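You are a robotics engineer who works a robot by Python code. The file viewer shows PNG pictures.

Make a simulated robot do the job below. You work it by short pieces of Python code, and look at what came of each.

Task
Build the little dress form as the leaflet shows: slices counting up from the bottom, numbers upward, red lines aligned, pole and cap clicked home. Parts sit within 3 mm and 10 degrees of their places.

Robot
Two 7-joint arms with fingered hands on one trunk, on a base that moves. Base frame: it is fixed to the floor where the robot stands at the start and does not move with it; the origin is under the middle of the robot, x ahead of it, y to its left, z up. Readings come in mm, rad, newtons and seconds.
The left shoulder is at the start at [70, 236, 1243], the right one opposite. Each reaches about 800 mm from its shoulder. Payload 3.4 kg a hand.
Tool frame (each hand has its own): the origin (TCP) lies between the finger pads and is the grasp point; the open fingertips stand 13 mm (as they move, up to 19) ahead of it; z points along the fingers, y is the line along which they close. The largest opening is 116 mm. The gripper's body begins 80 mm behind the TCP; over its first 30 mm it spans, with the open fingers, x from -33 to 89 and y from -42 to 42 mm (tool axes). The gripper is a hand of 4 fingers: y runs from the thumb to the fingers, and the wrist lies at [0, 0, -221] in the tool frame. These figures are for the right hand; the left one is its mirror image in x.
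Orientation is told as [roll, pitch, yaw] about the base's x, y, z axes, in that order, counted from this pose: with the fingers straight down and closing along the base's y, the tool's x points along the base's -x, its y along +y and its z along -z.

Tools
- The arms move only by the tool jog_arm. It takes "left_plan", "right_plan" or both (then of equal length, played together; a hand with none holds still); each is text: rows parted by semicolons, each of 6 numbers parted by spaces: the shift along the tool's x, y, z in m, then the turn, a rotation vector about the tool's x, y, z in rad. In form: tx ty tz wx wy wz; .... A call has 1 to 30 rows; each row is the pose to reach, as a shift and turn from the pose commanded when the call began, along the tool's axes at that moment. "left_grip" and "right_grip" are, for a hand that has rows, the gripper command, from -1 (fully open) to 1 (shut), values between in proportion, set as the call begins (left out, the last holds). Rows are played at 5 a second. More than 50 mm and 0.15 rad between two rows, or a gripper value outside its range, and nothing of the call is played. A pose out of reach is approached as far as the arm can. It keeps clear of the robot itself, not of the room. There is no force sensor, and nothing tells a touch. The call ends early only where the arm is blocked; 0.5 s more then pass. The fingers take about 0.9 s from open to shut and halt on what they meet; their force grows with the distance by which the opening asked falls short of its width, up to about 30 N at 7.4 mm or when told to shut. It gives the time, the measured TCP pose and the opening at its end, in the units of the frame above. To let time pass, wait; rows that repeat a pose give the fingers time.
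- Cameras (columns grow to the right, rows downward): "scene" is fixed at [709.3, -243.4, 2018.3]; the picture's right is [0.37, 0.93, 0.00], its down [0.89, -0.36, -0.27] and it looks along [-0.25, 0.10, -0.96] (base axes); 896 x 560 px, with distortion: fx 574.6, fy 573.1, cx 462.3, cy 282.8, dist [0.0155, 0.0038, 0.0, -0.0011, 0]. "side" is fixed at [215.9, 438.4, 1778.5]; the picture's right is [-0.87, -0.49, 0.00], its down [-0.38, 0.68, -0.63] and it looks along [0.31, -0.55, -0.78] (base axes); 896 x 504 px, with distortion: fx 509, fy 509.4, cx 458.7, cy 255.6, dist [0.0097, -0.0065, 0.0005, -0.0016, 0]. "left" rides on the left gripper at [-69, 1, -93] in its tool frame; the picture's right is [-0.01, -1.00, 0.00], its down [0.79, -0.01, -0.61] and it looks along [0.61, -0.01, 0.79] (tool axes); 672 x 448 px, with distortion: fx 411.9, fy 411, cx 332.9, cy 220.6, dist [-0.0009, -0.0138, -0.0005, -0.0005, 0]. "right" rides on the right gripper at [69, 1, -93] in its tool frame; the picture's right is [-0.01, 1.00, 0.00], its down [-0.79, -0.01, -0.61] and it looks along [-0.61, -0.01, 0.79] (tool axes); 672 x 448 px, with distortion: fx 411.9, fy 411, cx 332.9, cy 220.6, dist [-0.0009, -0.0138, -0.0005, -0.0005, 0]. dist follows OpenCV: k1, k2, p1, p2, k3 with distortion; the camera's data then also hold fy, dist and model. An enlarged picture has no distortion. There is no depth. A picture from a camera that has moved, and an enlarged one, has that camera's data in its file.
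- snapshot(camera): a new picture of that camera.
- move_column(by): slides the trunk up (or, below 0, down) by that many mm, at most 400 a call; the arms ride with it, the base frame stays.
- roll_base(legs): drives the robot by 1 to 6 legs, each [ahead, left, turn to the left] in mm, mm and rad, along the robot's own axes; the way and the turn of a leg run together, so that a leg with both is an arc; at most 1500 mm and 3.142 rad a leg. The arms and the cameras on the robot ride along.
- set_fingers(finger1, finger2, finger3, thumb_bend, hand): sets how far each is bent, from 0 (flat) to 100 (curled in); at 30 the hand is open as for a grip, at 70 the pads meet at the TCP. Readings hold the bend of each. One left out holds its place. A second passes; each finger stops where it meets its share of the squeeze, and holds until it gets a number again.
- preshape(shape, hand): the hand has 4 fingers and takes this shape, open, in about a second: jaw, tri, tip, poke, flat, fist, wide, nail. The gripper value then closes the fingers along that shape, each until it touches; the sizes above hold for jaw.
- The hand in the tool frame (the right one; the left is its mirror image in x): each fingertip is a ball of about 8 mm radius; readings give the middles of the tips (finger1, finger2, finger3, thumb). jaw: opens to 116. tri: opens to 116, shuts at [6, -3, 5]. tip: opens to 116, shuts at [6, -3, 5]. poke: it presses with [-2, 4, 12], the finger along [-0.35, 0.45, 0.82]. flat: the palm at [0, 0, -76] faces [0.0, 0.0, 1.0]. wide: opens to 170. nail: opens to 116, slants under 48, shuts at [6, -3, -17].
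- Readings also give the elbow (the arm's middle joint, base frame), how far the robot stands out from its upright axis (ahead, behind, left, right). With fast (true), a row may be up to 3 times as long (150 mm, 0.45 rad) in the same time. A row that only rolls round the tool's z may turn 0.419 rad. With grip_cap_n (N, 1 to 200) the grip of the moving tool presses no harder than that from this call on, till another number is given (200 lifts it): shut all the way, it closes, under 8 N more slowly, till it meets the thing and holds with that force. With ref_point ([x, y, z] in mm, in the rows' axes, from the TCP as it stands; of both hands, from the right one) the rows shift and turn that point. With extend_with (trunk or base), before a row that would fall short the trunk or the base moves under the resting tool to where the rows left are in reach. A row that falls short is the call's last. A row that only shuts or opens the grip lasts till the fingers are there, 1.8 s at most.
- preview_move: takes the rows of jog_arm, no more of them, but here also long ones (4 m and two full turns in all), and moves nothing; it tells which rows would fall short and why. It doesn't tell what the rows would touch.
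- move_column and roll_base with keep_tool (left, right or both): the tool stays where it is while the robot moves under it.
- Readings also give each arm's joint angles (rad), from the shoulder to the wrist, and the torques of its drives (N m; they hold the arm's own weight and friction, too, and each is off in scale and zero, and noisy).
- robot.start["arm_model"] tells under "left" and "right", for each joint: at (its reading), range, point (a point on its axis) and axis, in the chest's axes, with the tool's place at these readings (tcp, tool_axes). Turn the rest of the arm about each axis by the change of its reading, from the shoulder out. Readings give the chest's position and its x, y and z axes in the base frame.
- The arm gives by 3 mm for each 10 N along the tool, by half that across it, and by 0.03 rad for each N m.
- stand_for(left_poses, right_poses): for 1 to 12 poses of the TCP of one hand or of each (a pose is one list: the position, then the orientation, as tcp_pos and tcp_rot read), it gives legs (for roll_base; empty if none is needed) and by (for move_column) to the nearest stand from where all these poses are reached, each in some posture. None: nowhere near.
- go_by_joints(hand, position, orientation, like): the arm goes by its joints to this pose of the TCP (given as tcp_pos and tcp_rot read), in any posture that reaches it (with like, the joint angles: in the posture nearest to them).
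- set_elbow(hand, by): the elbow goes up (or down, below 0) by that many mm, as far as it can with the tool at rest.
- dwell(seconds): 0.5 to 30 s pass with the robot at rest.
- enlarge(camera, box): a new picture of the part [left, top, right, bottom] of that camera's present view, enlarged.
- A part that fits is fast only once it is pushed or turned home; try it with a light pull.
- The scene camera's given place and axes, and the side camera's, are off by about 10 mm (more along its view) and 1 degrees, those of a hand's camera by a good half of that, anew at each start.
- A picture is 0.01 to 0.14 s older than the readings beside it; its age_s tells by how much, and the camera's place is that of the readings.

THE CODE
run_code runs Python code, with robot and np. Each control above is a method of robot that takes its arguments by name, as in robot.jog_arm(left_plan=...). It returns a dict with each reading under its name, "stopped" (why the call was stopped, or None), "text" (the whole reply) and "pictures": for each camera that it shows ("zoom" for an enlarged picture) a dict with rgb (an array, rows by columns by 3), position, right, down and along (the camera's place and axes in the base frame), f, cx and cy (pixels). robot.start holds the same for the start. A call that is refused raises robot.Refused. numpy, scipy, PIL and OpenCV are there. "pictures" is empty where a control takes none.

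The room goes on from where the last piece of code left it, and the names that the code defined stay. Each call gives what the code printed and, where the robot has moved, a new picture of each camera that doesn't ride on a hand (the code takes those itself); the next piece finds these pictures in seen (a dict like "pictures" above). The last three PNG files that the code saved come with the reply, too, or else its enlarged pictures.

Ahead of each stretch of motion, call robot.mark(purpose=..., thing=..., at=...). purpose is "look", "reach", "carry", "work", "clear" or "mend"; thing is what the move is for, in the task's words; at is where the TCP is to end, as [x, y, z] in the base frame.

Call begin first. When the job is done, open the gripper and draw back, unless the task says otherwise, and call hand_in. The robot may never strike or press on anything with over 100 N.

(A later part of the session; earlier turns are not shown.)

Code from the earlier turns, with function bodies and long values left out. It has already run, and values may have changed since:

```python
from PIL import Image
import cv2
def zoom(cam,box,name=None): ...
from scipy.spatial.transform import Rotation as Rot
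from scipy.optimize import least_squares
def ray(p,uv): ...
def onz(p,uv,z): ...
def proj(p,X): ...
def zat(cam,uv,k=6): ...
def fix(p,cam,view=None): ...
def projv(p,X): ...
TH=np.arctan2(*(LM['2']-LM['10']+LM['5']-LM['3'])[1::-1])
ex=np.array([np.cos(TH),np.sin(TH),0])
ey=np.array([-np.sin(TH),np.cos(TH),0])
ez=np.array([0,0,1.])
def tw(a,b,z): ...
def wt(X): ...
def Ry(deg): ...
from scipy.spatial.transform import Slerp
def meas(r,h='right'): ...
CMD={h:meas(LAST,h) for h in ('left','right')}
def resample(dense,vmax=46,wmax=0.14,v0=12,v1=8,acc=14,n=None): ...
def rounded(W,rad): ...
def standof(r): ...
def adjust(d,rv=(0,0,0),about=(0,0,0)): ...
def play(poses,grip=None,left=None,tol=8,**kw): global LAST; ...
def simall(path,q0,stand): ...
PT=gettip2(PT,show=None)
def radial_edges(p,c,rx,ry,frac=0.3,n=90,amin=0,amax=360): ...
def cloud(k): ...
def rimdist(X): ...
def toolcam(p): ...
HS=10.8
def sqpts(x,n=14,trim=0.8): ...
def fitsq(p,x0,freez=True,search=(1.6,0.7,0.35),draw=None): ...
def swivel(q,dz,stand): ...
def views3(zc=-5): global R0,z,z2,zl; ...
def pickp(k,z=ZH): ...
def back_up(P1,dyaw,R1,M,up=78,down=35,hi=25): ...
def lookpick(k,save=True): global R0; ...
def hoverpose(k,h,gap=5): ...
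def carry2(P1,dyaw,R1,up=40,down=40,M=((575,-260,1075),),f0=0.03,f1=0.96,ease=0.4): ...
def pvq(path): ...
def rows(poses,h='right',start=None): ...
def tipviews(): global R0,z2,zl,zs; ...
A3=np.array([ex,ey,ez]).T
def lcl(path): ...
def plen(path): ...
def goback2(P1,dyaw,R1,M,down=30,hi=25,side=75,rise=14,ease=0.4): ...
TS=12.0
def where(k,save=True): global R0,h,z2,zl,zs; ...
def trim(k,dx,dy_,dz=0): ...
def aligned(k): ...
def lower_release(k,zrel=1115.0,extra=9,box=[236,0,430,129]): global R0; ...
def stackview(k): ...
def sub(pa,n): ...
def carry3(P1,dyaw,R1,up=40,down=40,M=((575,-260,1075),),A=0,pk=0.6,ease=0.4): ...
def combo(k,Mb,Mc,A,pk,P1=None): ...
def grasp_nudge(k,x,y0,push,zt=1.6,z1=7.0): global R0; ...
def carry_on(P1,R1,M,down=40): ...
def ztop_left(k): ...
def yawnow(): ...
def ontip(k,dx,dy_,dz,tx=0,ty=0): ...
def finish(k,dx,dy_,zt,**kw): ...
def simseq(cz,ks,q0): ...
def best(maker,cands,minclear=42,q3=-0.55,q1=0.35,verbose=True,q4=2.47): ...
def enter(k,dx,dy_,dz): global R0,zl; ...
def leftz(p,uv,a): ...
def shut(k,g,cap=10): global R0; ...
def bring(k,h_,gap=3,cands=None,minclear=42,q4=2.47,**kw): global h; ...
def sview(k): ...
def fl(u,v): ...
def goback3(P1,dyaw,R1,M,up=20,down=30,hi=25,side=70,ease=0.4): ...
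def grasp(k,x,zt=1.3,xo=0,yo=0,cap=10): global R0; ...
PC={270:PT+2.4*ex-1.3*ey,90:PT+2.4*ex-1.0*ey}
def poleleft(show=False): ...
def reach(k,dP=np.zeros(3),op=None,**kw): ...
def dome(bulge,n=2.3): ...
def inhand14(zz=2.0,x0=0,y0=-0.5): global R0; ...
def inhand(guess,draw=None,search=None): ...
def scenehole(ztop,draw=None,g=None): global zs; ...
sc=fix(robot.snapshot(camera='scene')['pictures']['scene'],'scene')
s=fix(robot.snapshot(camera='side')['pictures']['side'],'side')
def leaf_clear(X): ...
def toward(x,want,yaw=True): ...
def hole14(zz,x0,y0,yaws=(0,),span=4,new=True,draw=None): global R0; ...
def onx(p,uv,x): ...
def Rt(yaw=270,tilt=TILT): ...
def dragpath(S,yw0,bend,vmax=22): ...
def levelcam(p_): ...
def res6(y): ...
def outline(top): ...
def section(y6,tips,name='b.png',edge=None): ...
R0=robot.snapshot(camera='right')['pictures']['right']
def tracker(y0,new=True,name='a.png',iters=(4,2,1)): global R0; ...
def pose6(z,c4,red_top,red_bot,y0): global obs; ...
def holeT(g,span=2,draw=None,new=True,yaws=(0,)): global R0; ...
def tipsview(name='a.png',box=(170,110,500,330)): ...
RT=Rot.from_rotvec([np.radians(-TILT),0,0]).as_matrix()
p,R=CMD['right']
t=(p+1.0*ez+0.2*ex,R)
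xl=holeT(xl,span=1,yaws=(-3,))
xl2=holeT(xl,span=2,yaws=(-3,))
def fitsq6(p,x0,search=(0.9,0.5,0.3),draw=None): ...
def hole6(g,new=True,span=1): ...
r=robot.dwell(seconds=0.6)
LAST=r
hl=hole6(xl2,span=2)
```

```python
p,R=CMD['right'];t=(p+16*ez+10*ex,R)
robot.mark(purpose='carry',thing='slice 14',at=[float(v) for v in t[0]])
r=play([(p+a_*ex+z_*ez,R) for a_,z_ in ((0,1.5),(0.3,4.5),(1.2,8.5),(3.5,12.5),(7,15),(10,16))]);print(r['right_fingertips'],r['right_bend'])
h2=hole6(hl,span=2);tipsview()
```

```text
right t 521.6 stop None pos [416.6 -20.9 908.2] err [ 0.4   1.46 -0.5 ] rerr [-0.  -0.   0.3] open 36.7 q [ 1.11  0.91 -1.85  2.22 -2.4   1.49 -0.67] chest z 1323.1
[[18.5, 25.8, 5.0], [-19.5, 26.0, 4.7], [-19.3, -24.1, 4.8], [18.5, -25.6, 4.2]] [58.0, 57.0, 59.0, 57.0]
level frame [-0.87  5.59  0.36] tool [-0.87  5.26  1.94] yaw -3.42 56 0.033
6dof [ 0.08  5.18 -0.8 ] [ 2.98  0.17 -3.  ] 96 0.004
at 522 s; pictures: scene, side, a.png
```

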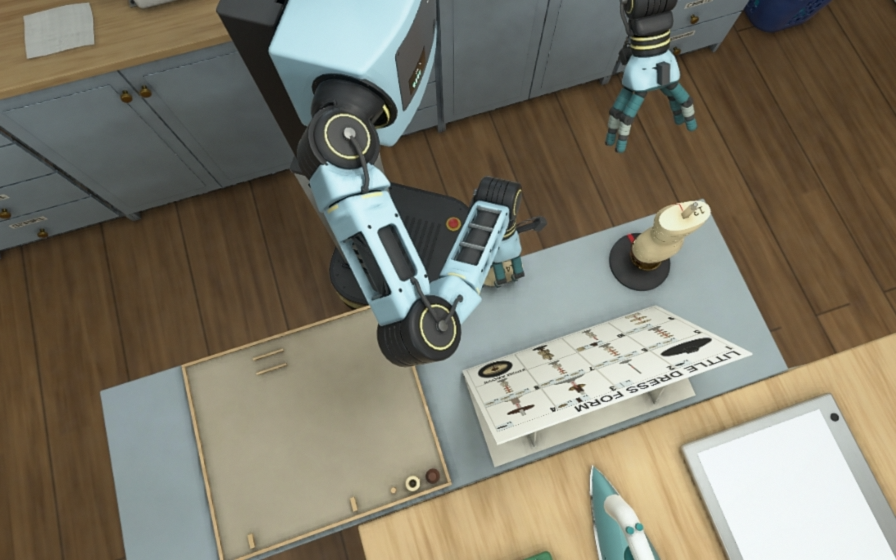

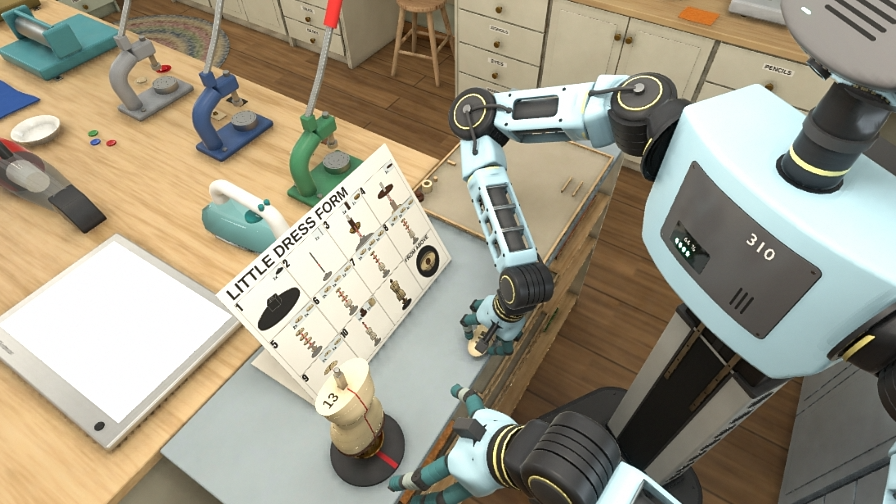

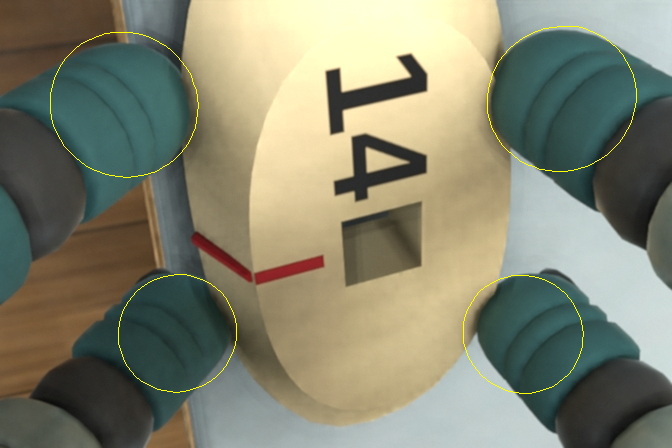

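```python
hl=h2.copy();hl[3]-=np.radians(0.15);hl[4]=0
Rs=RT.T@Rot.from_rotvec(hl[3:]).as_matrix();ht=RT.T@hl[:3]
R1=Ry(270)@Rs.T;P1=PC[270]+(6+TS)*ez-R1@ht;print(P1,wt(P1),(A3.T@R1).round(3))
RT=Rs.T.copy();hL=np.r_[RT@ht,0];print(hL)
p,R=CMD['right']
P,s_=rounded([p,p+25*ez+22*ex+5*ey,tw(35,385,1150),P1+26*ez-75*ey,P1+18*ez,P1],[15,90,50,14]);sl=Slerp([0,1],Rot.from_matrix(np.array([R,R1])))
pa=resample([(a,sl(min(1,k/250)).as_matrix()) for a,k in zip(P,s_)],vmax=30,v0=4,v1=1.5,acc=5)
Q,E=simall(pa,LAST['right_joint angles'],standof(LAST));ok=pvq(pa);print(len(pa),ok[:2],Q.max(0).round(2),Q[-1].round(2),E.max())
print(np.array([wt(a) for a,_ in pa]).round(0).tolist())
dn=[(P1-k*ez,R1) for k in (15,30,45)];Q2,E2=simall(dn,Q[-1],standof(LAST));print(Q2[-1].round(2),E2.max())
```

```text
[ 495.16  259.96 1195.05] [  33.17  574.4  1195.05] [[ 0.05  0.94  0.33]
 [ 1.   -0.05 -0.02]
 [ 0.    0.33 -0.94]]
[-0.19  5.14 -1.05  0.  ]
22 (True, 109) [ 1.72  0.98 -1.44  2.25 -1.77  1.92 -0.68] [ 1.69  0.15 -1.5   0.97 -1.85  1.8  -1.33] 0.008271757239745102
[[-29.0, 289.0, 912.0], [-23.0, 291.0, 919.0], [-14.0, 293.0, 931.0], [-8.0, 299.0, 947.0], [-3.0, 309.0, 969.0], [2.0, 319.0, 995.0], [8.0, 331.0, 1021.0], [13.0, 342.0, 1048.0], [19.0, 353.0, 1074.0], [24.0, 366.0, 1100.0], [28.0, 381.0, 1125.0], [32.0, 398.0, 1148.0], [34.0, 419.0, 1169.0], [34.0, 443.0, 1186.0], [34.0, 468.0, 1201.0], [33.0, 495.0, 1212.0], [33.0, 522.0, 1217.0], [33.0, 544.0, 1216.0], [33.0, 562.0, 1214.0], [33.0, 573.0, 1207.0], [33.0, 574.0, 1199.0], [33.0, 574.0, 1195.0]]
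[ 1.62  0.17 -1.53  1.01 -1.88  1.74 -1.29] 0.0014681327339620737
at 522 s; pictures: scene, side
```

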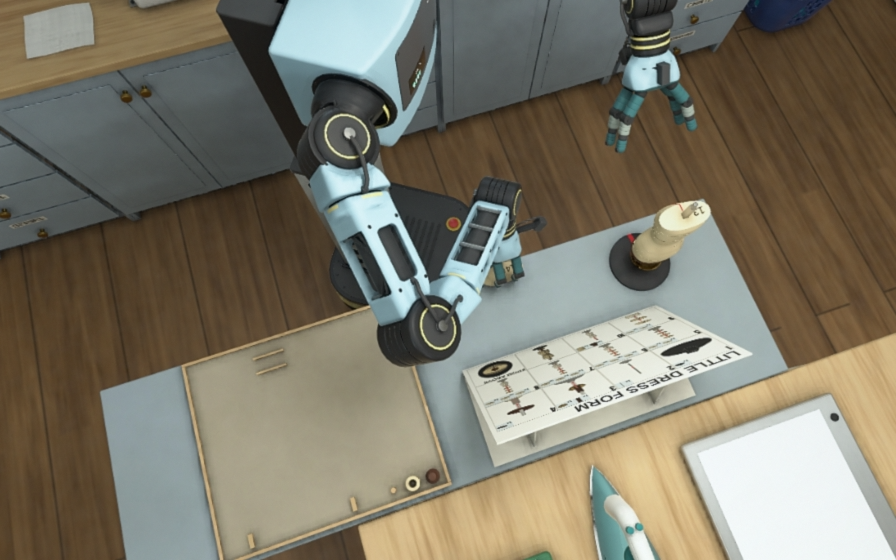

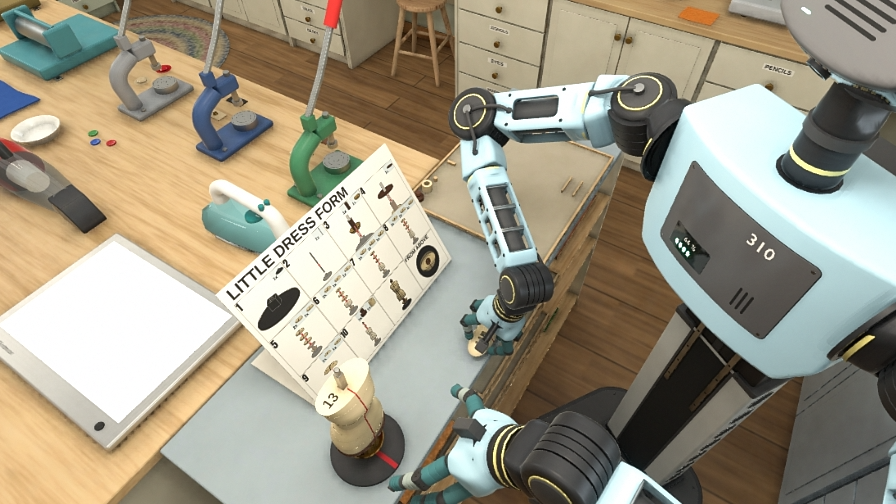

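```python
robot.mark(purpose='carry',thing='slice 14',at=[float(v) for v in P1])
r=play(pa);print(r['right_fingertips'],r['right_bend'])
h3=hole6(hL,span=1)
zl=zoom('left',[248,270,418,383]);zs=fix(zat('scene',proj(sc,PT+[0,0,10]),6),'scene');zd=fix(zat('side',proj(s,PT+[0,0,10]),6),'side')
Image.fromarray(zl['rgb'][::-1,::-1]).save('a.png');Image.fromarray(np.hstack([zs['rgb'][:504],zd['rgb'][:504]])).save('b.png');Image.fromarray(R0['rgb']).save('c.png')
```

```text
right t 527.1 stop None pos [ 493.1  260.8 1197.2] err [-2.06  0.84  2.15] rerr [ 0.14 -0.11  0.21] open 36.5 q [ 1.82  0.15 -1.71  0.99 -1.64  1.72 -1.3 ] chest z 1320.3
[[18.5, 25.8, 5.0], [-19.5, 26.0, 4.7], [-19.3, -24.1, 4.8], [18.5, -25.6, 4.2]] [58.0, 57.0, 59.0, 57.0]
level frame [-0.29  5.62 -0.33] tool [0.   5.42 1.55] yaw -0.79 56 0.024
6dof [-0.34  5.64 -0.29] [ 0.31 -0.48 -0.6 ] 96 0.005
at 527 s; pictures: scene, side, a.png, b.png, c.png
```

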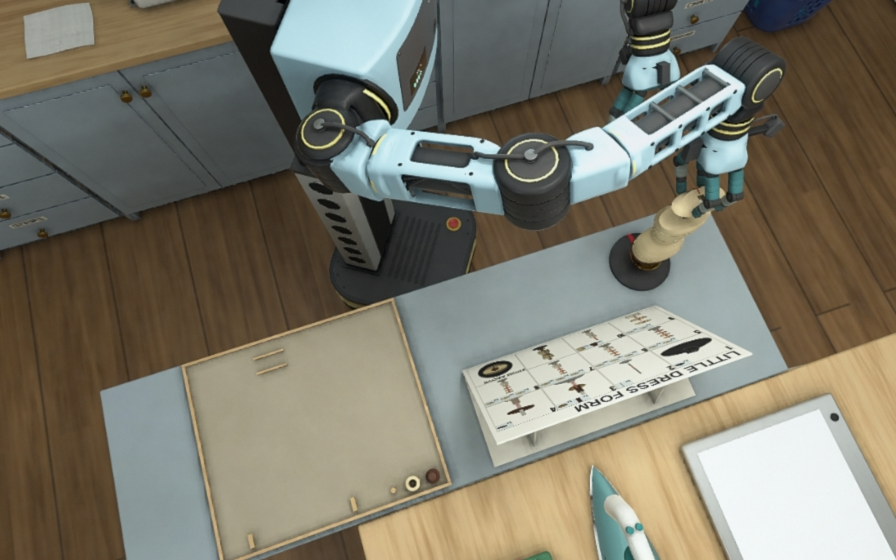

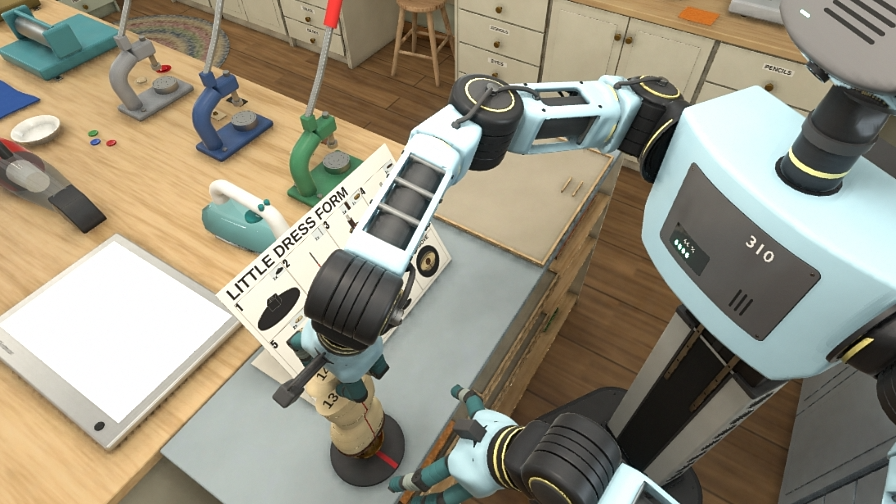

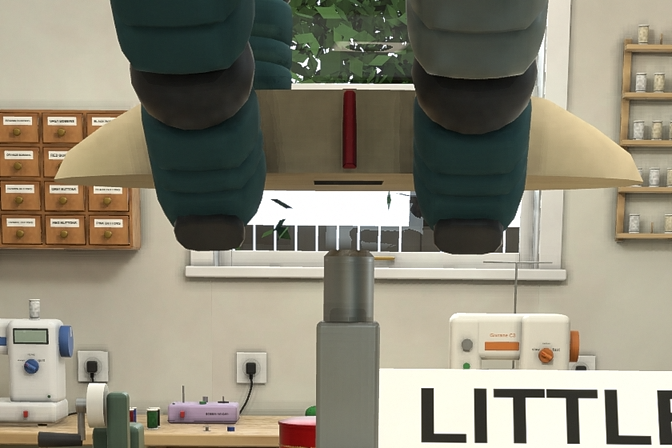

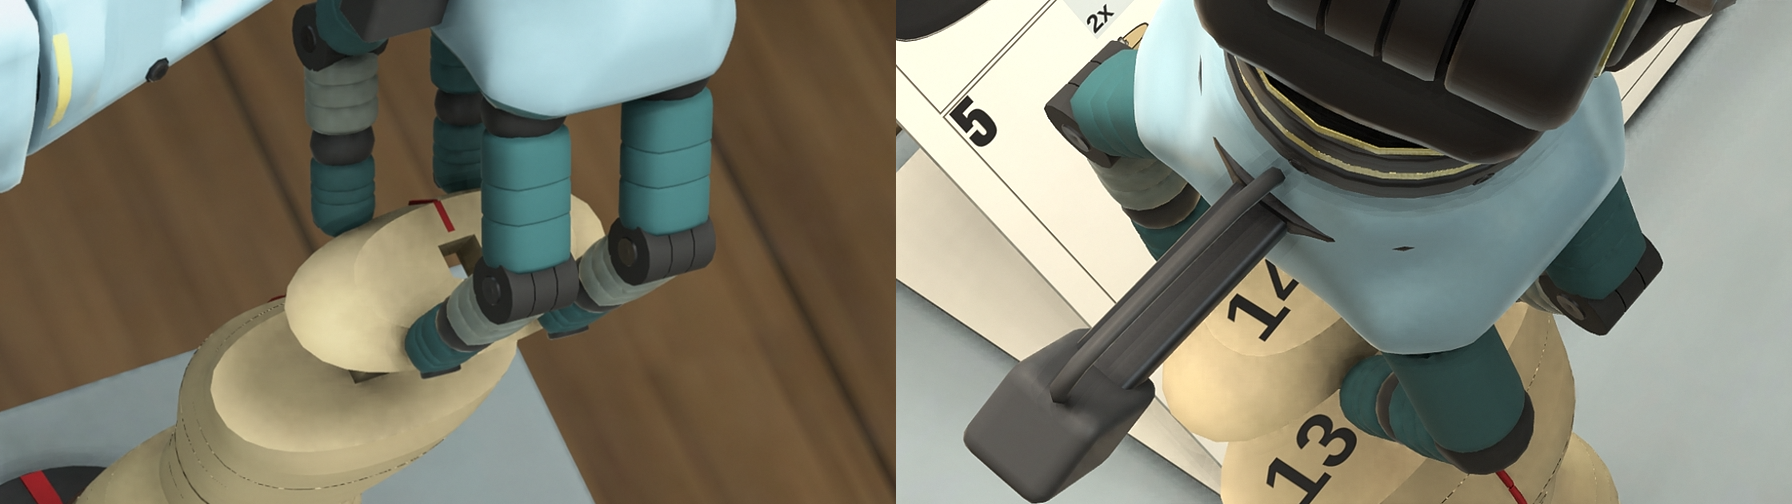

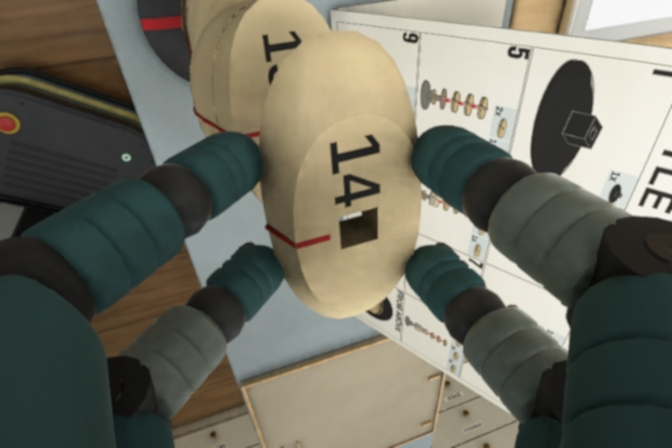

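```python
def under(zl):
    im=zl['rgb'][::-1,::-1].astype(float);return im
zu=zoom('left',[278,303,390,378]);Image.fromarray(cv2.resize(zl['rgb'][::-1,::-1][70:270,230:470],None,fx=4,fy=4,interpolation=cv2.INTER_CUBIC)).save('a.png')
Image.fromarray(cv2.resize(zs['rgb'][185:305,390:510],None,fx=7,fy=7,interpolation=cv2.INTER_CUBIC)).save('b.png')
im=under(zl)
for u in (290,300,398,405): print(u,[int(v) for v in im[160:198,u].sum(1)])
print([int(v) for v in im[176:190,349].sum(1)])
```

```text
290 [240, 239, 228, 231, 232, 237, 238, 240, 242, 248, 254, 250, 247, 237, 246, 257, 277, 273, 280, 277, 274, 278, 276, 277, 276, 289, 292, 295, 308, 275, 409, 765, 765, 765, 761, 765, 765, 765]
300 [243, 244, 240, 244, 245, 242, 243, 238, 240, 247, 249, 254, 253, 247, 257, 261, 266, 269, 274, 276, 270, 270, 269, 279, 277, 288, 291, 292, 302, 277, 407, 765, 765, 762, 765, 763, 765, 763]
398 [228, 228, 218, 214, 214, 219, 222, 214, 218, 225, 219, 217, 206, 252, 302, 285, 290, 296, 301, 298, 287, 293, 289, 301, 311, 308, 312, 310, 306, 312, 284, 707, 765, 748, 763, 765, 765, 765]
405 [197, 189, 189, 185, 183, 181, 182, 181, 184, 183, 182, 180, 159, 215, 307, 278, 284, 292, 297, 292, 287, 287, 287, 295, 299, 299, 302, 303, 302, 308, 275, 705, 765, 765, 534, 480, 765, 765]
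[282, 287, 301, 318, 257, 79, 91, 71, 129, 328, 311, 311, 311, 311]
at 527 s; pictures: a.png, b.png
```

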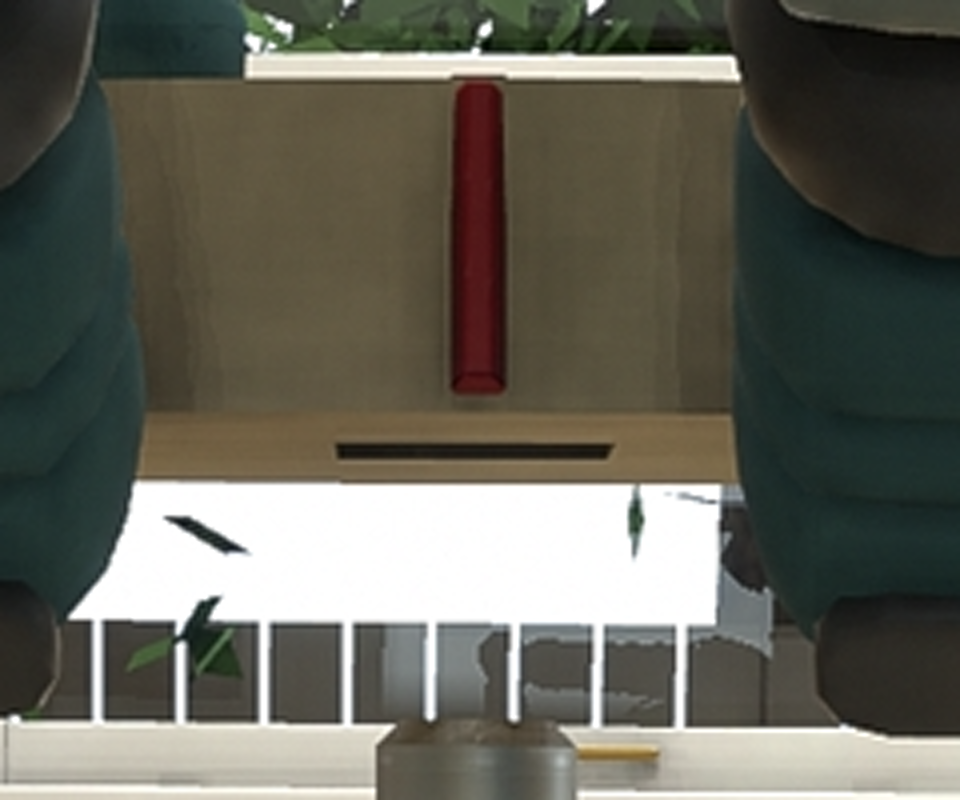

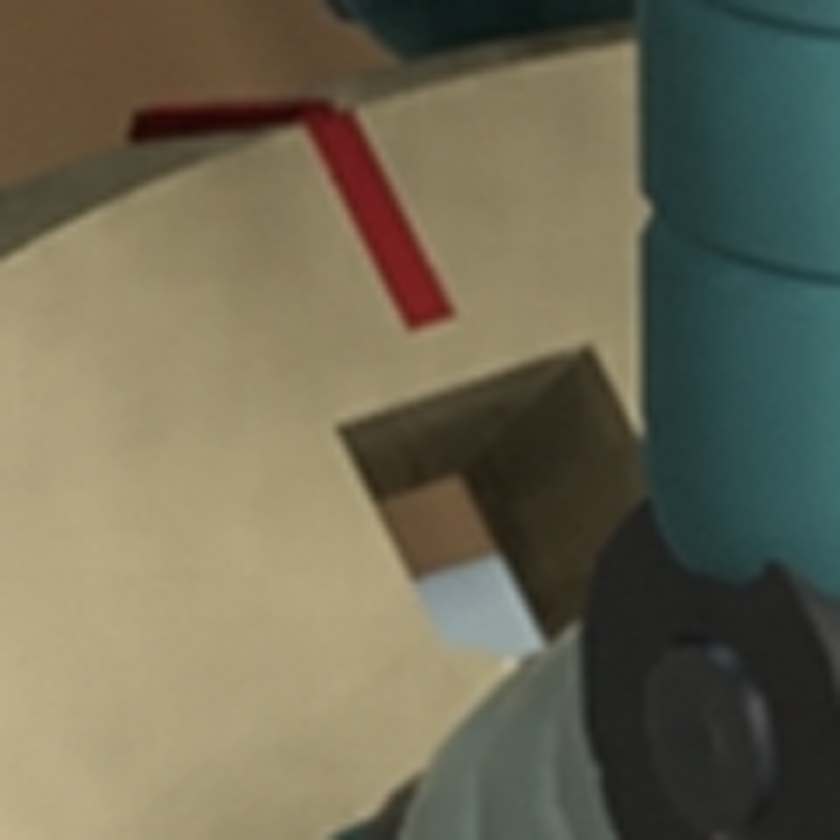

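```python
def scene_corners(c1,c2,zt,k=7,o=(390,185)):
    X=[onz(zs,(o[0]+(c[0]+.5)/k-.5,o[1]+(c[1]+.5)/k-.5),zt) for c in (c1,c2)];m=(X[0]+X[1])/2+HS/2*ex;d=X[1]-X[0]
    print('hole ex %.2f ey %.2f  side %.2f yaw %.2f'%((m-PT)@ex+0.1,(m-PT)@ey-0.1,np.linalg.norm(d),np.degrees(np.arctan2(-d@ex,d@ey))))
for zt in (1200.6,1201.1,1201.6): scene_corners((335,427),(589,343),zt)
x,n,e=fitsq(zs,np.r_[PT[:2],1201.1,TH],freez=False,search=(1.5,0.8,0.5));print((x[:3]-PT)@A3,np.degrees(x[3]-TH),n,e)
P_,R_=meas(LAST);print('by reading',(P_+R_@(RT.T@h3[:3])-PT)@A3)
```

```text
hole ex -0.02 ey -0.30  side 10.67 yaw 0.71
hole ex 0.13 ey -0.59  side 10.66 yaw 0.71
hole ex 0.27 ey -0.89  side 10.65 yaw 0.71
[-0.01 -1.84 22.99] 1.0417840868247903 16 0.007749507450644313
by reading [ 0.82 -0.69 19.39]
at 527 s; pictures: none, as the robot has not moved
```

```python
h=np.r_[RT.T@h3[:3],0]
dz=10.75+8.3
t=adjust(-0.1*ex+0.2*ey-dz*ez,rv=np.radians(-0.9*ey-0.6*ez),about=RT.T@(h3[:3]+[0,0,6]))
robot.mark(purpose='carry',thing='slice 14 onto the pole',at=[float(v) for v in t[0]])
r=play([(t[0]+k*ez,t[1]) for k in (dz-1.5,dz*0.72,dz*0.48,dz*0.26,dz*0.08,0)]);print(r['right_fingertips'])
h4=hole6(np.r_[h3[:3],0],span=1)
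z2=levelcam(zat('right',np.round(proj(levelcam(R0),h4[:3])).astype(int),6))
zl=zoom('left',[248,270,418,383]);zs=fix(zat('scene',proj(sc,PT+[0,0,10]),6),'scene')
Image.fromarray(np.hstack([z2['rgb'],zl['rgb'][::-1,::-1]])).save('a.png');Image.fromarray(cv2.resize(zs['rgb'][200:320,370:490],None,fx=7,fy=7,interpolation=cv2.INTER_CUBIC)).save('b.png')
```

```text
right t 528.6 stop None pos [ 494.7  262.1 1176.7] err [-0.29  1.87  0.78] rerr [0.29 0.14 0.12] open 36.5 q [ 1.79  0.15 -1.73  1.02 -1.66  1.69 -1.26] chest z 1320.3
[[18.5, 25.8, 5.0], [-19.5, 26.0, 4.7], [-19.3, -24.1, 4.8], [18.5, -25.6, 4.2]]
level frame [-0.3   5.65 -0.3 ] tool [-0.01  5.44  1.59] yaw -0.81 56 0.018
6dof [-0.33  5.66 -0.28] [ 0.39 -0.43 -0.62] 96 0.006
at 529 s; pictures: scene, side, a.png, b.png
```

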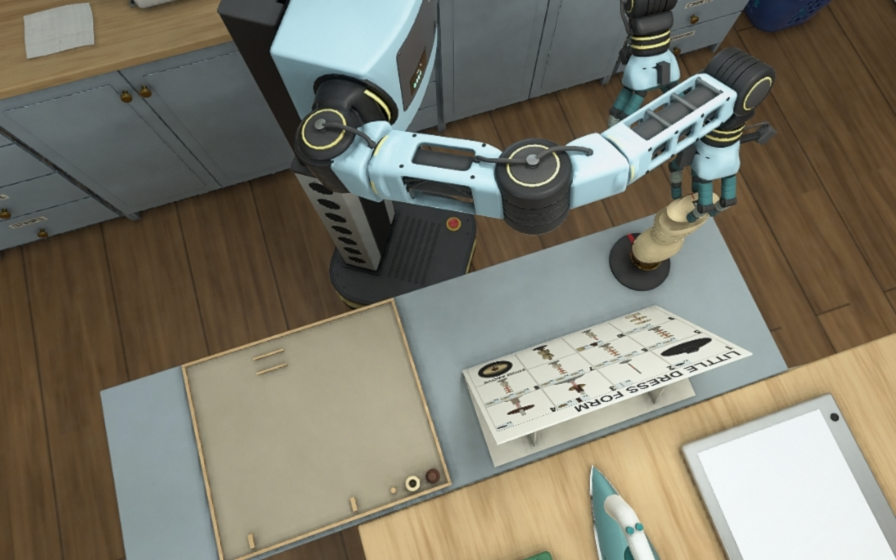

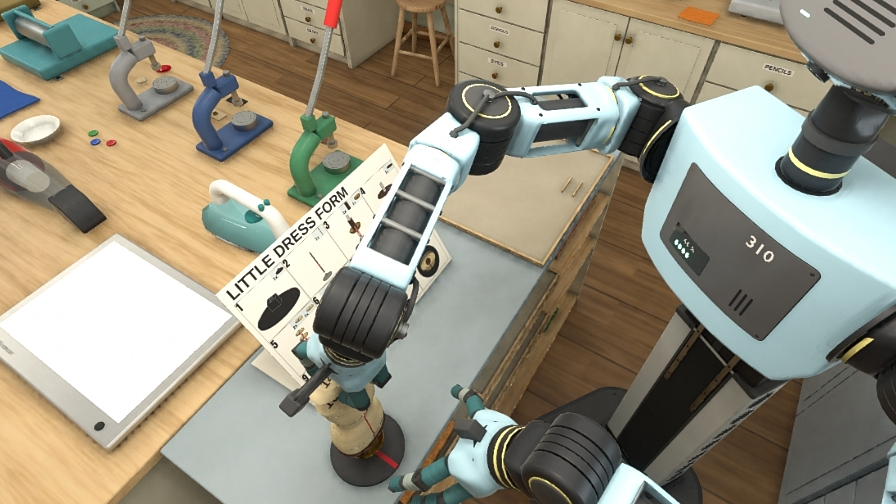

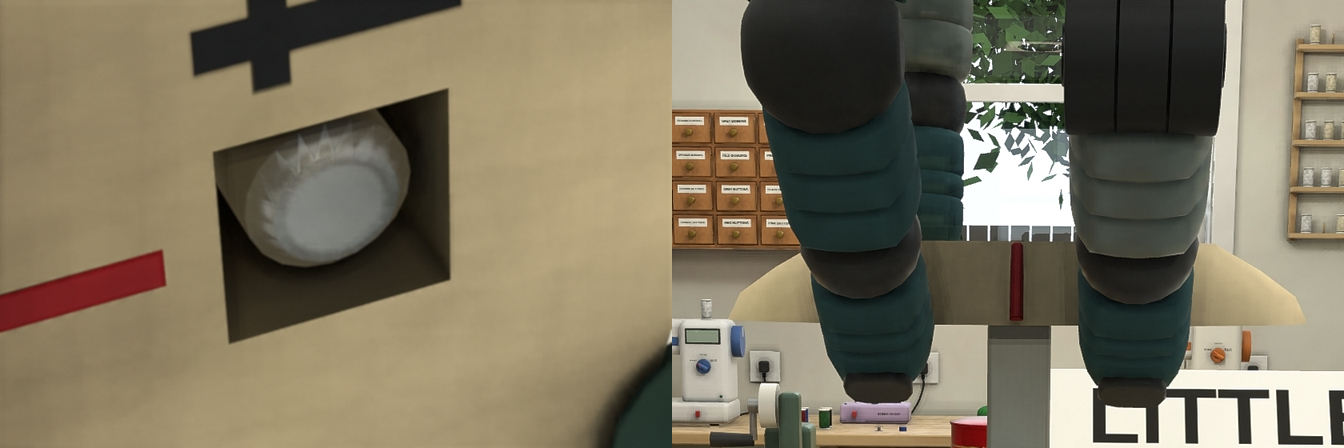

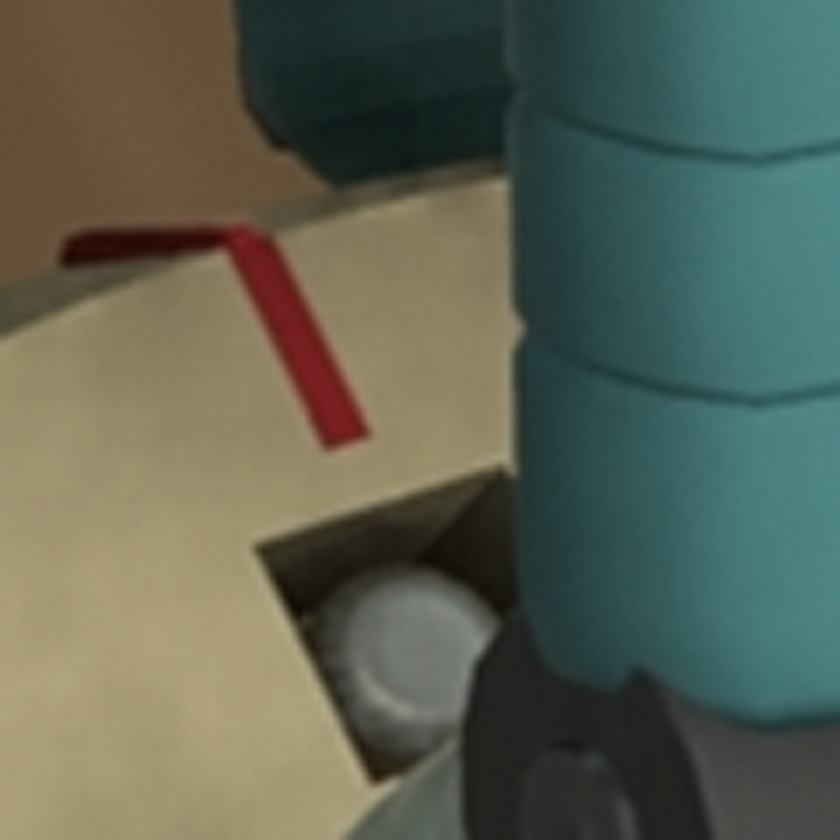

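```python
for dzz in (0.9,1.2,1.6): print('right cam: tip from hole (ey,ex)',(onz(z2,(337,207),h4[2]+dzz)-h4[:3]).round(2))
scene_corners((254,545),(500,466),1179.4,o=(370,200))
print('scene tip',(onz(zs,(370+410.5/7-.5,200+652.5/7-.5),1178.1)-PT)@A3)
print('left', ztop_left('14'))
im=zl['rgb'][::-1,::-1].astype(float);m=(im[...,0]>1.75*im[...,1])&(im[...,0]>35);print(np.where(m[270:310,320:370])[1].mean()+320)
print(np.where(np.abs(np.diff(im[345,300:400].sum(1)))>60)[0]+300.5, np.where(np.abs(np.diff(im[330,300:400].sum(1)))>60)[0]+300.5)
```

```text
right cam: tip from hole (ey,ex) [-0.16  0.4   0.9 ]
right cam: tip from hole (ey,ex) [-0.42  0.51  1.2 ]
right cam: tip from hole (ey,ex) [-0.76  0.66  1.6 ]
hole ex -0.32 ey -0.12  side 10.50 yaw 0.18
scene tip [-0.18 -0.68 -0.01]
left 1179.0774001192606
343.6531049250535
[314.5 315.5 377.5 378.5] [314.5 315.5 378.5 379.5]
at 529 s; pictures: 1441_zoom.png
```

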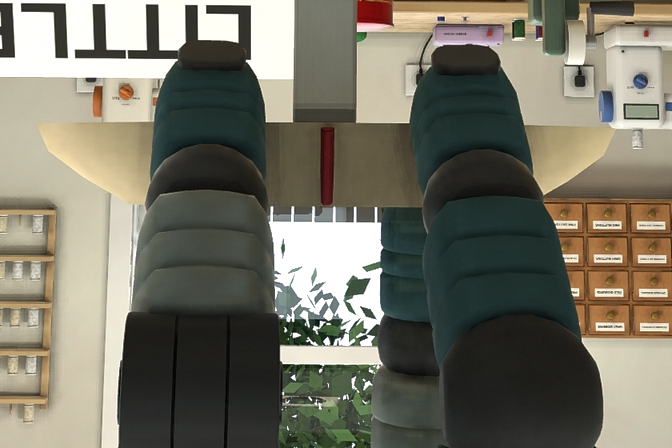

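```python
t=adjust(0.35*ex-0.45*ey-5*ez)
robot.mark(purpose='carry',thing='slice 14 onto the pole',at=[float(v) for v in t[0]])
r=play([(t[0]+4.8*ez,t[1]),(t[0]+3.4*ez,t[1]),(t[0]+1.6*ez,t[1]),t]);print(r['right_fingertips'])
print('top',ztop_left('14'));R0=robot.snapshot(camera='right')['pictures']['right']
z2=levelcam(zat('right',np.round(proj(levelcam(R0),h4[:3])).astype(int),6));zl=zoom('left',[248,270,418,383])
Image.fromarray(np.hstack([z2['rgb'],zl['rgb'][::-1,::-1]])).save('a.png')
```

```text
right t 529.6 stop None pos [ 493.7  261.8 1174.9] err [-1.61  2.03  3.98] rerr [0.29 0.14 0.  ] open 36.5 q [ 1.78  0.15 -1.73  1.02 -1.66  1.68 -1.26] chest z 1320.3
[[18.5, 25.8, 5.0], [-19.5, 26.0, 4.7], [-19.3, -24.1, 4.8], [18.5, -25.6, 4.2]]
top 1174.8294275491949
at 530 s; pictures: scene, side, a.png
```

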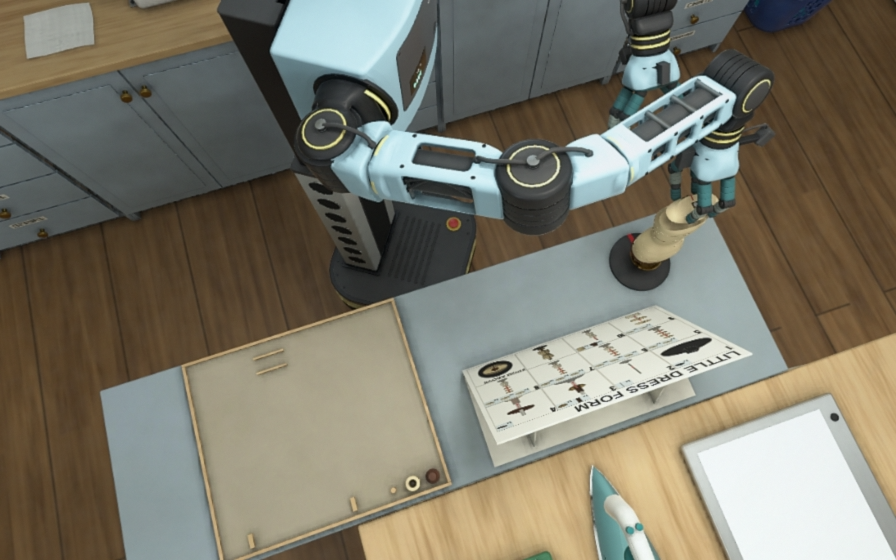

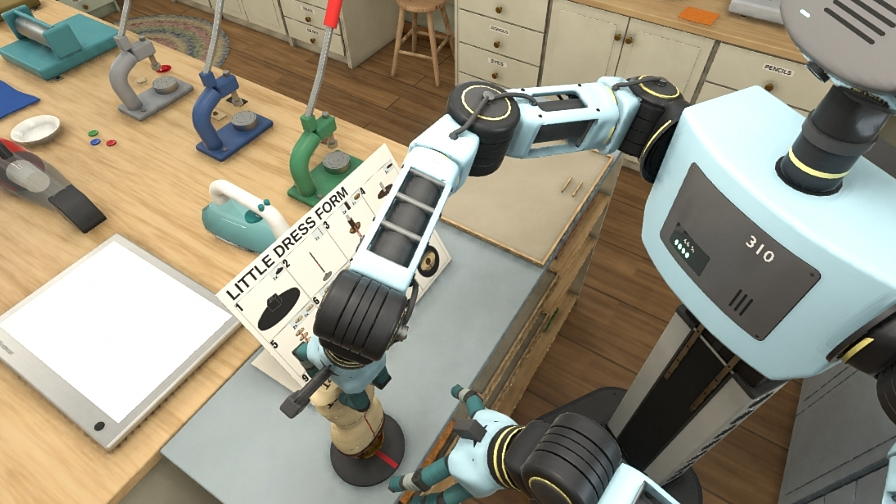

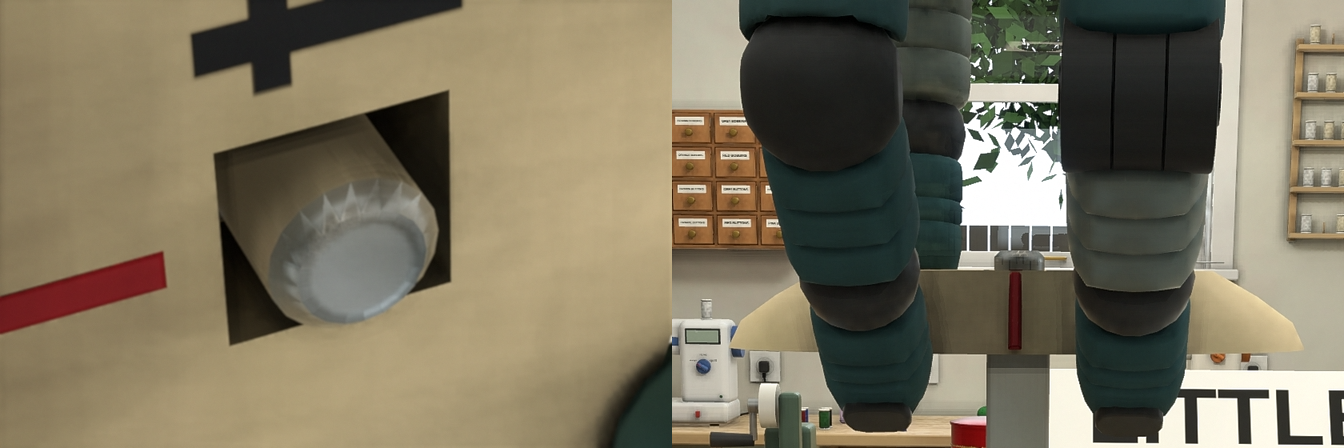

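```python
p,R=CMD['right'];t=(p-19*ez,R)
robot.mark(purpose='carry',thing='slice 14 down the pole',at=[float(v) for v in t[0]])
r=play([(p-k*ez,R) for k in (2.5,7,12,16.5,19)])
robot.mark(purpose='clear',thing='slice 14',at=[float(v) for v in t[0]])
r=robot.set_fingers(finger1=52,finger2=52,finger3=52,thumb_bend=52,hand='right');LAST=r;print(r['right_fingertips'])
stackview('14')
```

```text
right t 530.9 stop None pos [ 493.2  260.3 1151.5] err [-2.11  0.53 -0.42] rerr [0.34 0.08 0.23] open 36.5 q [ 1.75  0.17 -1.75  1.04 -1.68  1.65 -1.24] chest z 1320.3
[[18.9, 33.3, 5.3], [-19.1, 34.9, 5.5], [-18.6, -32.7, 4.0], [19.0, -33.7, 5.6]]
at 532 s; pictures: scene, side, a.png
```

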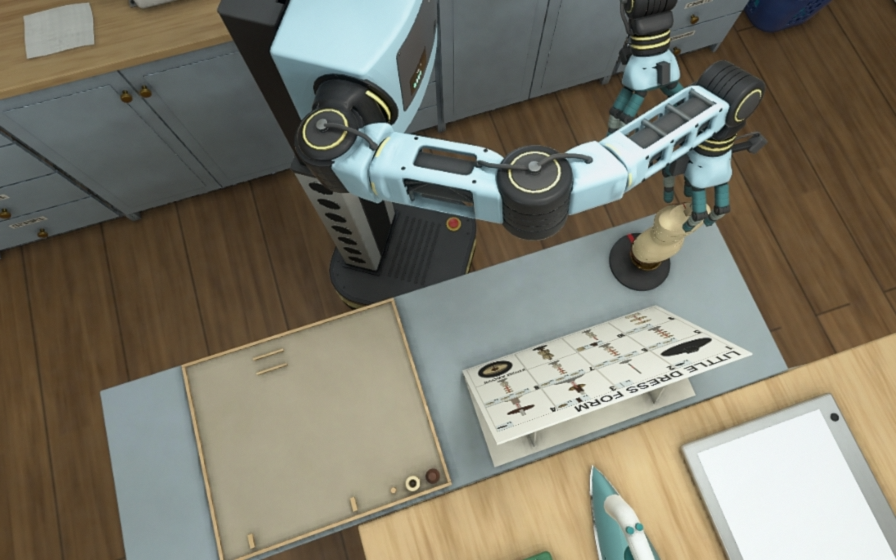

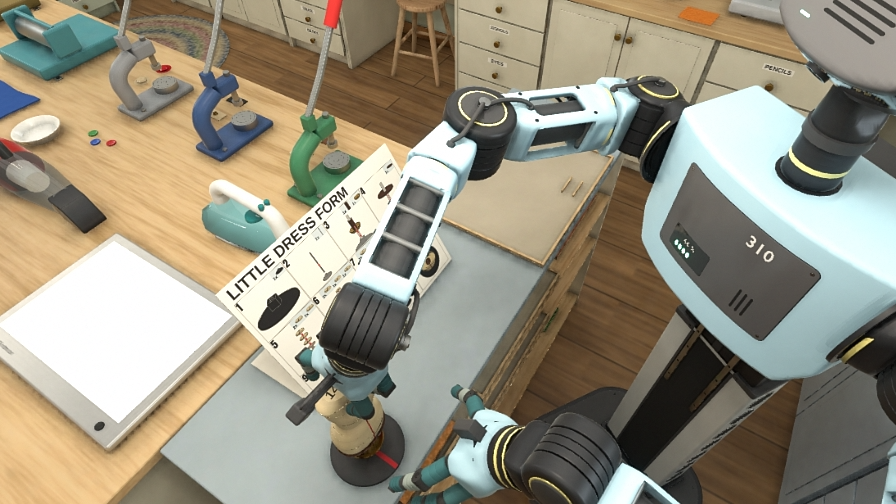

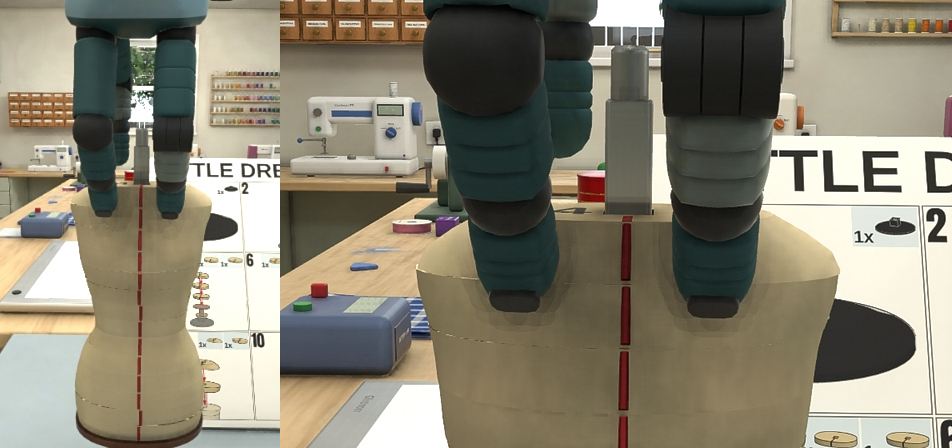

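```python
z=zoom('scene',[520,310,660,375]);Image.fromarray(np.rot90(z['rgb'],2)).save('a.png')
z=zoom('side',[300,290,420,400]);Image.fromarray(z['rgb']).save('b.png')
zn=fix(zat('scene',(420,480),6),'scene')
for nm,c,rx,zt in (('neck outer',(403,302),42,909.5),('neck inner',(403,302),24.5,909.5)):
    c=proj(zn,tw(306,-5.7,909.5));pts=radial_edges(zn,c,rx,rx*1.03,frac=0.2,n=72);W=wt(onz(zn,pts,zt))[:,:2]
    so=least_squares(lambda y:np.linalg.norm(W-y[:2],axis=1)-y[2],[306,-5.7,10],loss='cauchy',f_scale=0.1);print(nm,so.x)
NK=tw(306.0,-5.7,909.5)
R1=Ry(270);P1=NK-R1@np.array([19.0,0,22.0])-1.5*ez
p,R=CMD['right'];st=standof(LAST)
def backpath(M,P1,R1,up=26):
    p,R=CMD['right'];P,s_=rounded([p,p+up*ez,p+(up+14)*ez-100*ey]+list(M)+[P1+50*ez,P1],[12,40]+[160]*len(M)+[30]);sl=Slerp([0,1],Rot.from_matrix(np.array([R,R1])))
    u=np.clip((s_-70)/300,0,1);u=3*u*u-2*u**3
    return resample([(a,sl(k).as_matrix()) for a,k in zip(P,u)],vmax=48,wmax=0.145,v0=7,v1=1.5,acc=10)
for M in ([tw(100,120,1100)],[tw(120,60,1080)],[tw(110,200,1150),tw(200,20,1020)],[tw(130,150,1150)]):
    pa=backpath(M,P1,R1);Q,E=simall(pa,LAST['right_joint angles'],st);print(len(pa),round(plen(pa)),round(lcl(pa)),Q.min(0).round(2),Q.max(0).round(2),Q[-1].round(2),E.max().round(2))
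```

```text
neck outer [306.08  -5.67  12.96]
neck inner [306.07  -5.7    7.5 ]
21 800 34 [ 1.7   0.16 -2.26  1.01 -1.7   1.06 -2.68] [ 1.86  2.11 -1.68  2.34 -1.45  1.74 -1.06] [ 1.74  1.79 -2.26  1.29 -1.45  1.06 -2.68] 0.01
22 811 50 [ 1.7   0.16 -2.28  1.01 -1.71  1.07 -2.68] [ 1.86  2.2  -1.68  2.36 -1.46  1.74 -1.06] [ 1.77  1.8  -2.28  1.29 -1.46  1.07 -2.68] 0.01
21 800 37 [ 1.71  0.16 -2.28  1.01 -1.71  1.07 -2.67] [ 1.86  2.13 -1.66  2.24 -1.45  1.74 -1.07] [ 1.78  1.8  -2.28  1.29 -1.47  1.07 -2.67] 0.01
21 796 29 [ 1.75  0.16 -2.28  1.01 -1.67  1.07 -2.67] [ 1.86  2.03 -1.66  2.2  -1.44  1.74 -1.07] [ 1.77  1.8  -2.28  1.29 -1.46  1.07 -2.67] 0.01
at 532 s; pictures: a.png, b.png
```

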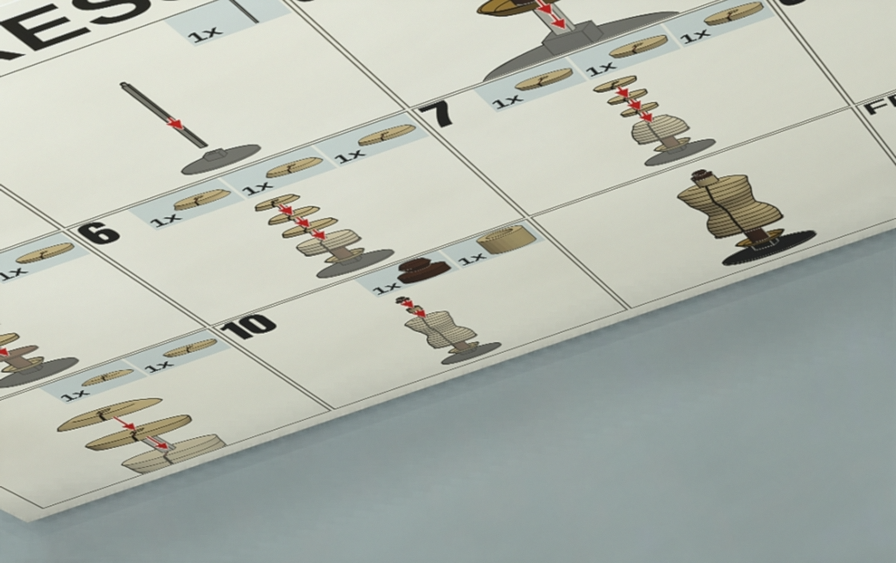

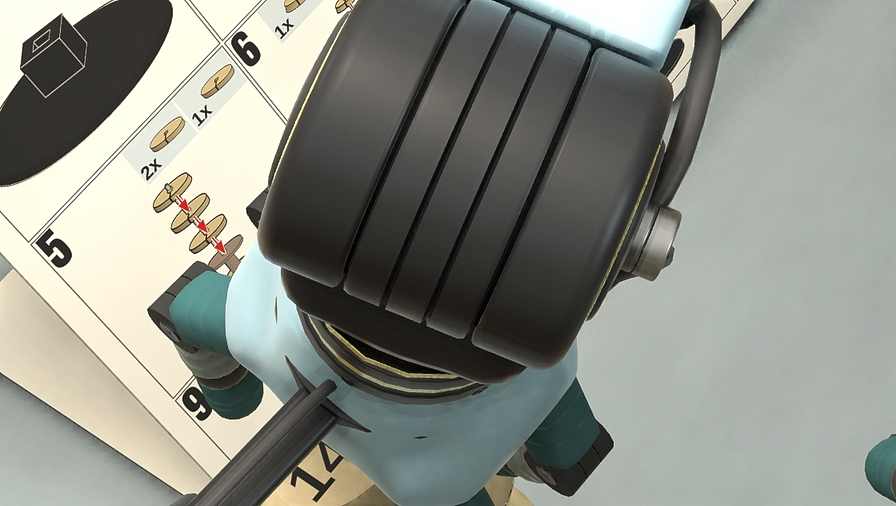

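```python
pa=backpath([tw(112,70,1085)],P1,R1);ok=pvq(pa);print(ok[:2],len(pa));assert ok[0] and ok[1]>=45
robot.mark(purpose='reach',thing='neck',at=[float(v) for v in P1])
r=play(pa);print(r['right_fingertips'],r['right_joint angles'])
def ringfit(g,rad,inner=None,new=True,frac=0.18,name='b.png',k=3.2,amin=0,amax=360,tilt=False):
    global R0,zr
    if new: R0=robot.snapshot(camera='right')['pictures']['right']
    tc=toolcam(R0);zr=toolcam(zat('right',np.round(proj(tc,np.array(g[:3]))).astype(int),k));gimg=cv2.GaussianBlur(zr['rgb'].astype(np.float32),(0,0),1.0)
    x=np.r_[g[:3],0,0]
    for sr in (2.2,1.0,0.5):
        pts=[];rr=[]
        for rd in [rad]+([inner] if inner else []):
            for a in np.radians(np.linspace(amin,amax,72,endpoint=False)):
                ks=np.linspace(-sr,sr,81);P=x[:3]+np.outer(rd+ks,[np.cos(a),np.sin(a),-x[3]*np.cos(a)-x[4]*np.sin(a)]);uv=projv(zr,P).astype(np.float32)
                pr=cv2.remap(gimg,uv[None,:,0],uv[None,:,1],cv2.INTER_LINEAR)[0];d=np.linalg.norm(np.gradient(pr,axis=0),axis=1);i=int(np.argmax(d[2:-2]))+2
                w=d[i-2:i+3]**2;j=(w*np.arange(i-2,i+3)).sum()/w.sum();pts.append([np.interp(j,np.arange(81),uv[:,c]) for c in (0,1)]);rr.append(rd)
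        v=ray(zr,np.array(pts));o=zr['position']
        def res(y):
            n=np.array([y[3],y[4],1]);X=o+v*(((y[:3]-o)@n)/(v@n))[:,None];return np.r_[np.linalg.norm(X-y[:3],axis=1)-np.array(rr),y[3:5]*(1 if tilt else 100)]
        so=least_squares(res,x,loss='cauchy',f_scale=0.08*sr+0.02);x=so.x
    im=zr['rgb'].copy();a=np.linspace(0,2*np.pi,90)
    for rd in [rad]+([inner] if inner else []):
        cv2.polylines(im,[np.round(projv(zr,x[:3]+rd*np.stack([np.cos(a),np.sin(a),-x[3]*np.cos(a)-x[4]*np.sin(a)],1))*16).astype(np.int32)],True,(0,255,0),1,cv2.LINE_AA,4)
    if name: Image.fromarray(np.hstack([R0['rgb'],im])).save(name)
    print('ring',x[:3].round(2),'tilt',np.degrees(x[3:]).round(2),round(np.median(np.abs(so.fun)),3));return x
R0=robot.snapshot(camera='right')['pictures']['right'];Image.fromarray(R0['rgb']).save('a.png')
```

```text
(True, 48) 22
right t 537.6 stop None pos [ 738.8 -350.2  929.4] err [-1.06  0.97 -0.6 ] rerr [ 0.12  0.11 -0.04] open 52.3 q [ 1.72  1.81 -2.23  1.32 -1.47  1.07 -2.66] chest z 1320.8
[[19.3, 34.3, 4.7], [-19.1, 34.9, 5.5], [-18.9, -34.6, 4.9], [19.0, -33.7, 5.6]] [1.721, 1.81, -2.225, 1.318, -1.47, 1.07, -2.656]
at 538 s; pictures: scene, side, a.png
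```

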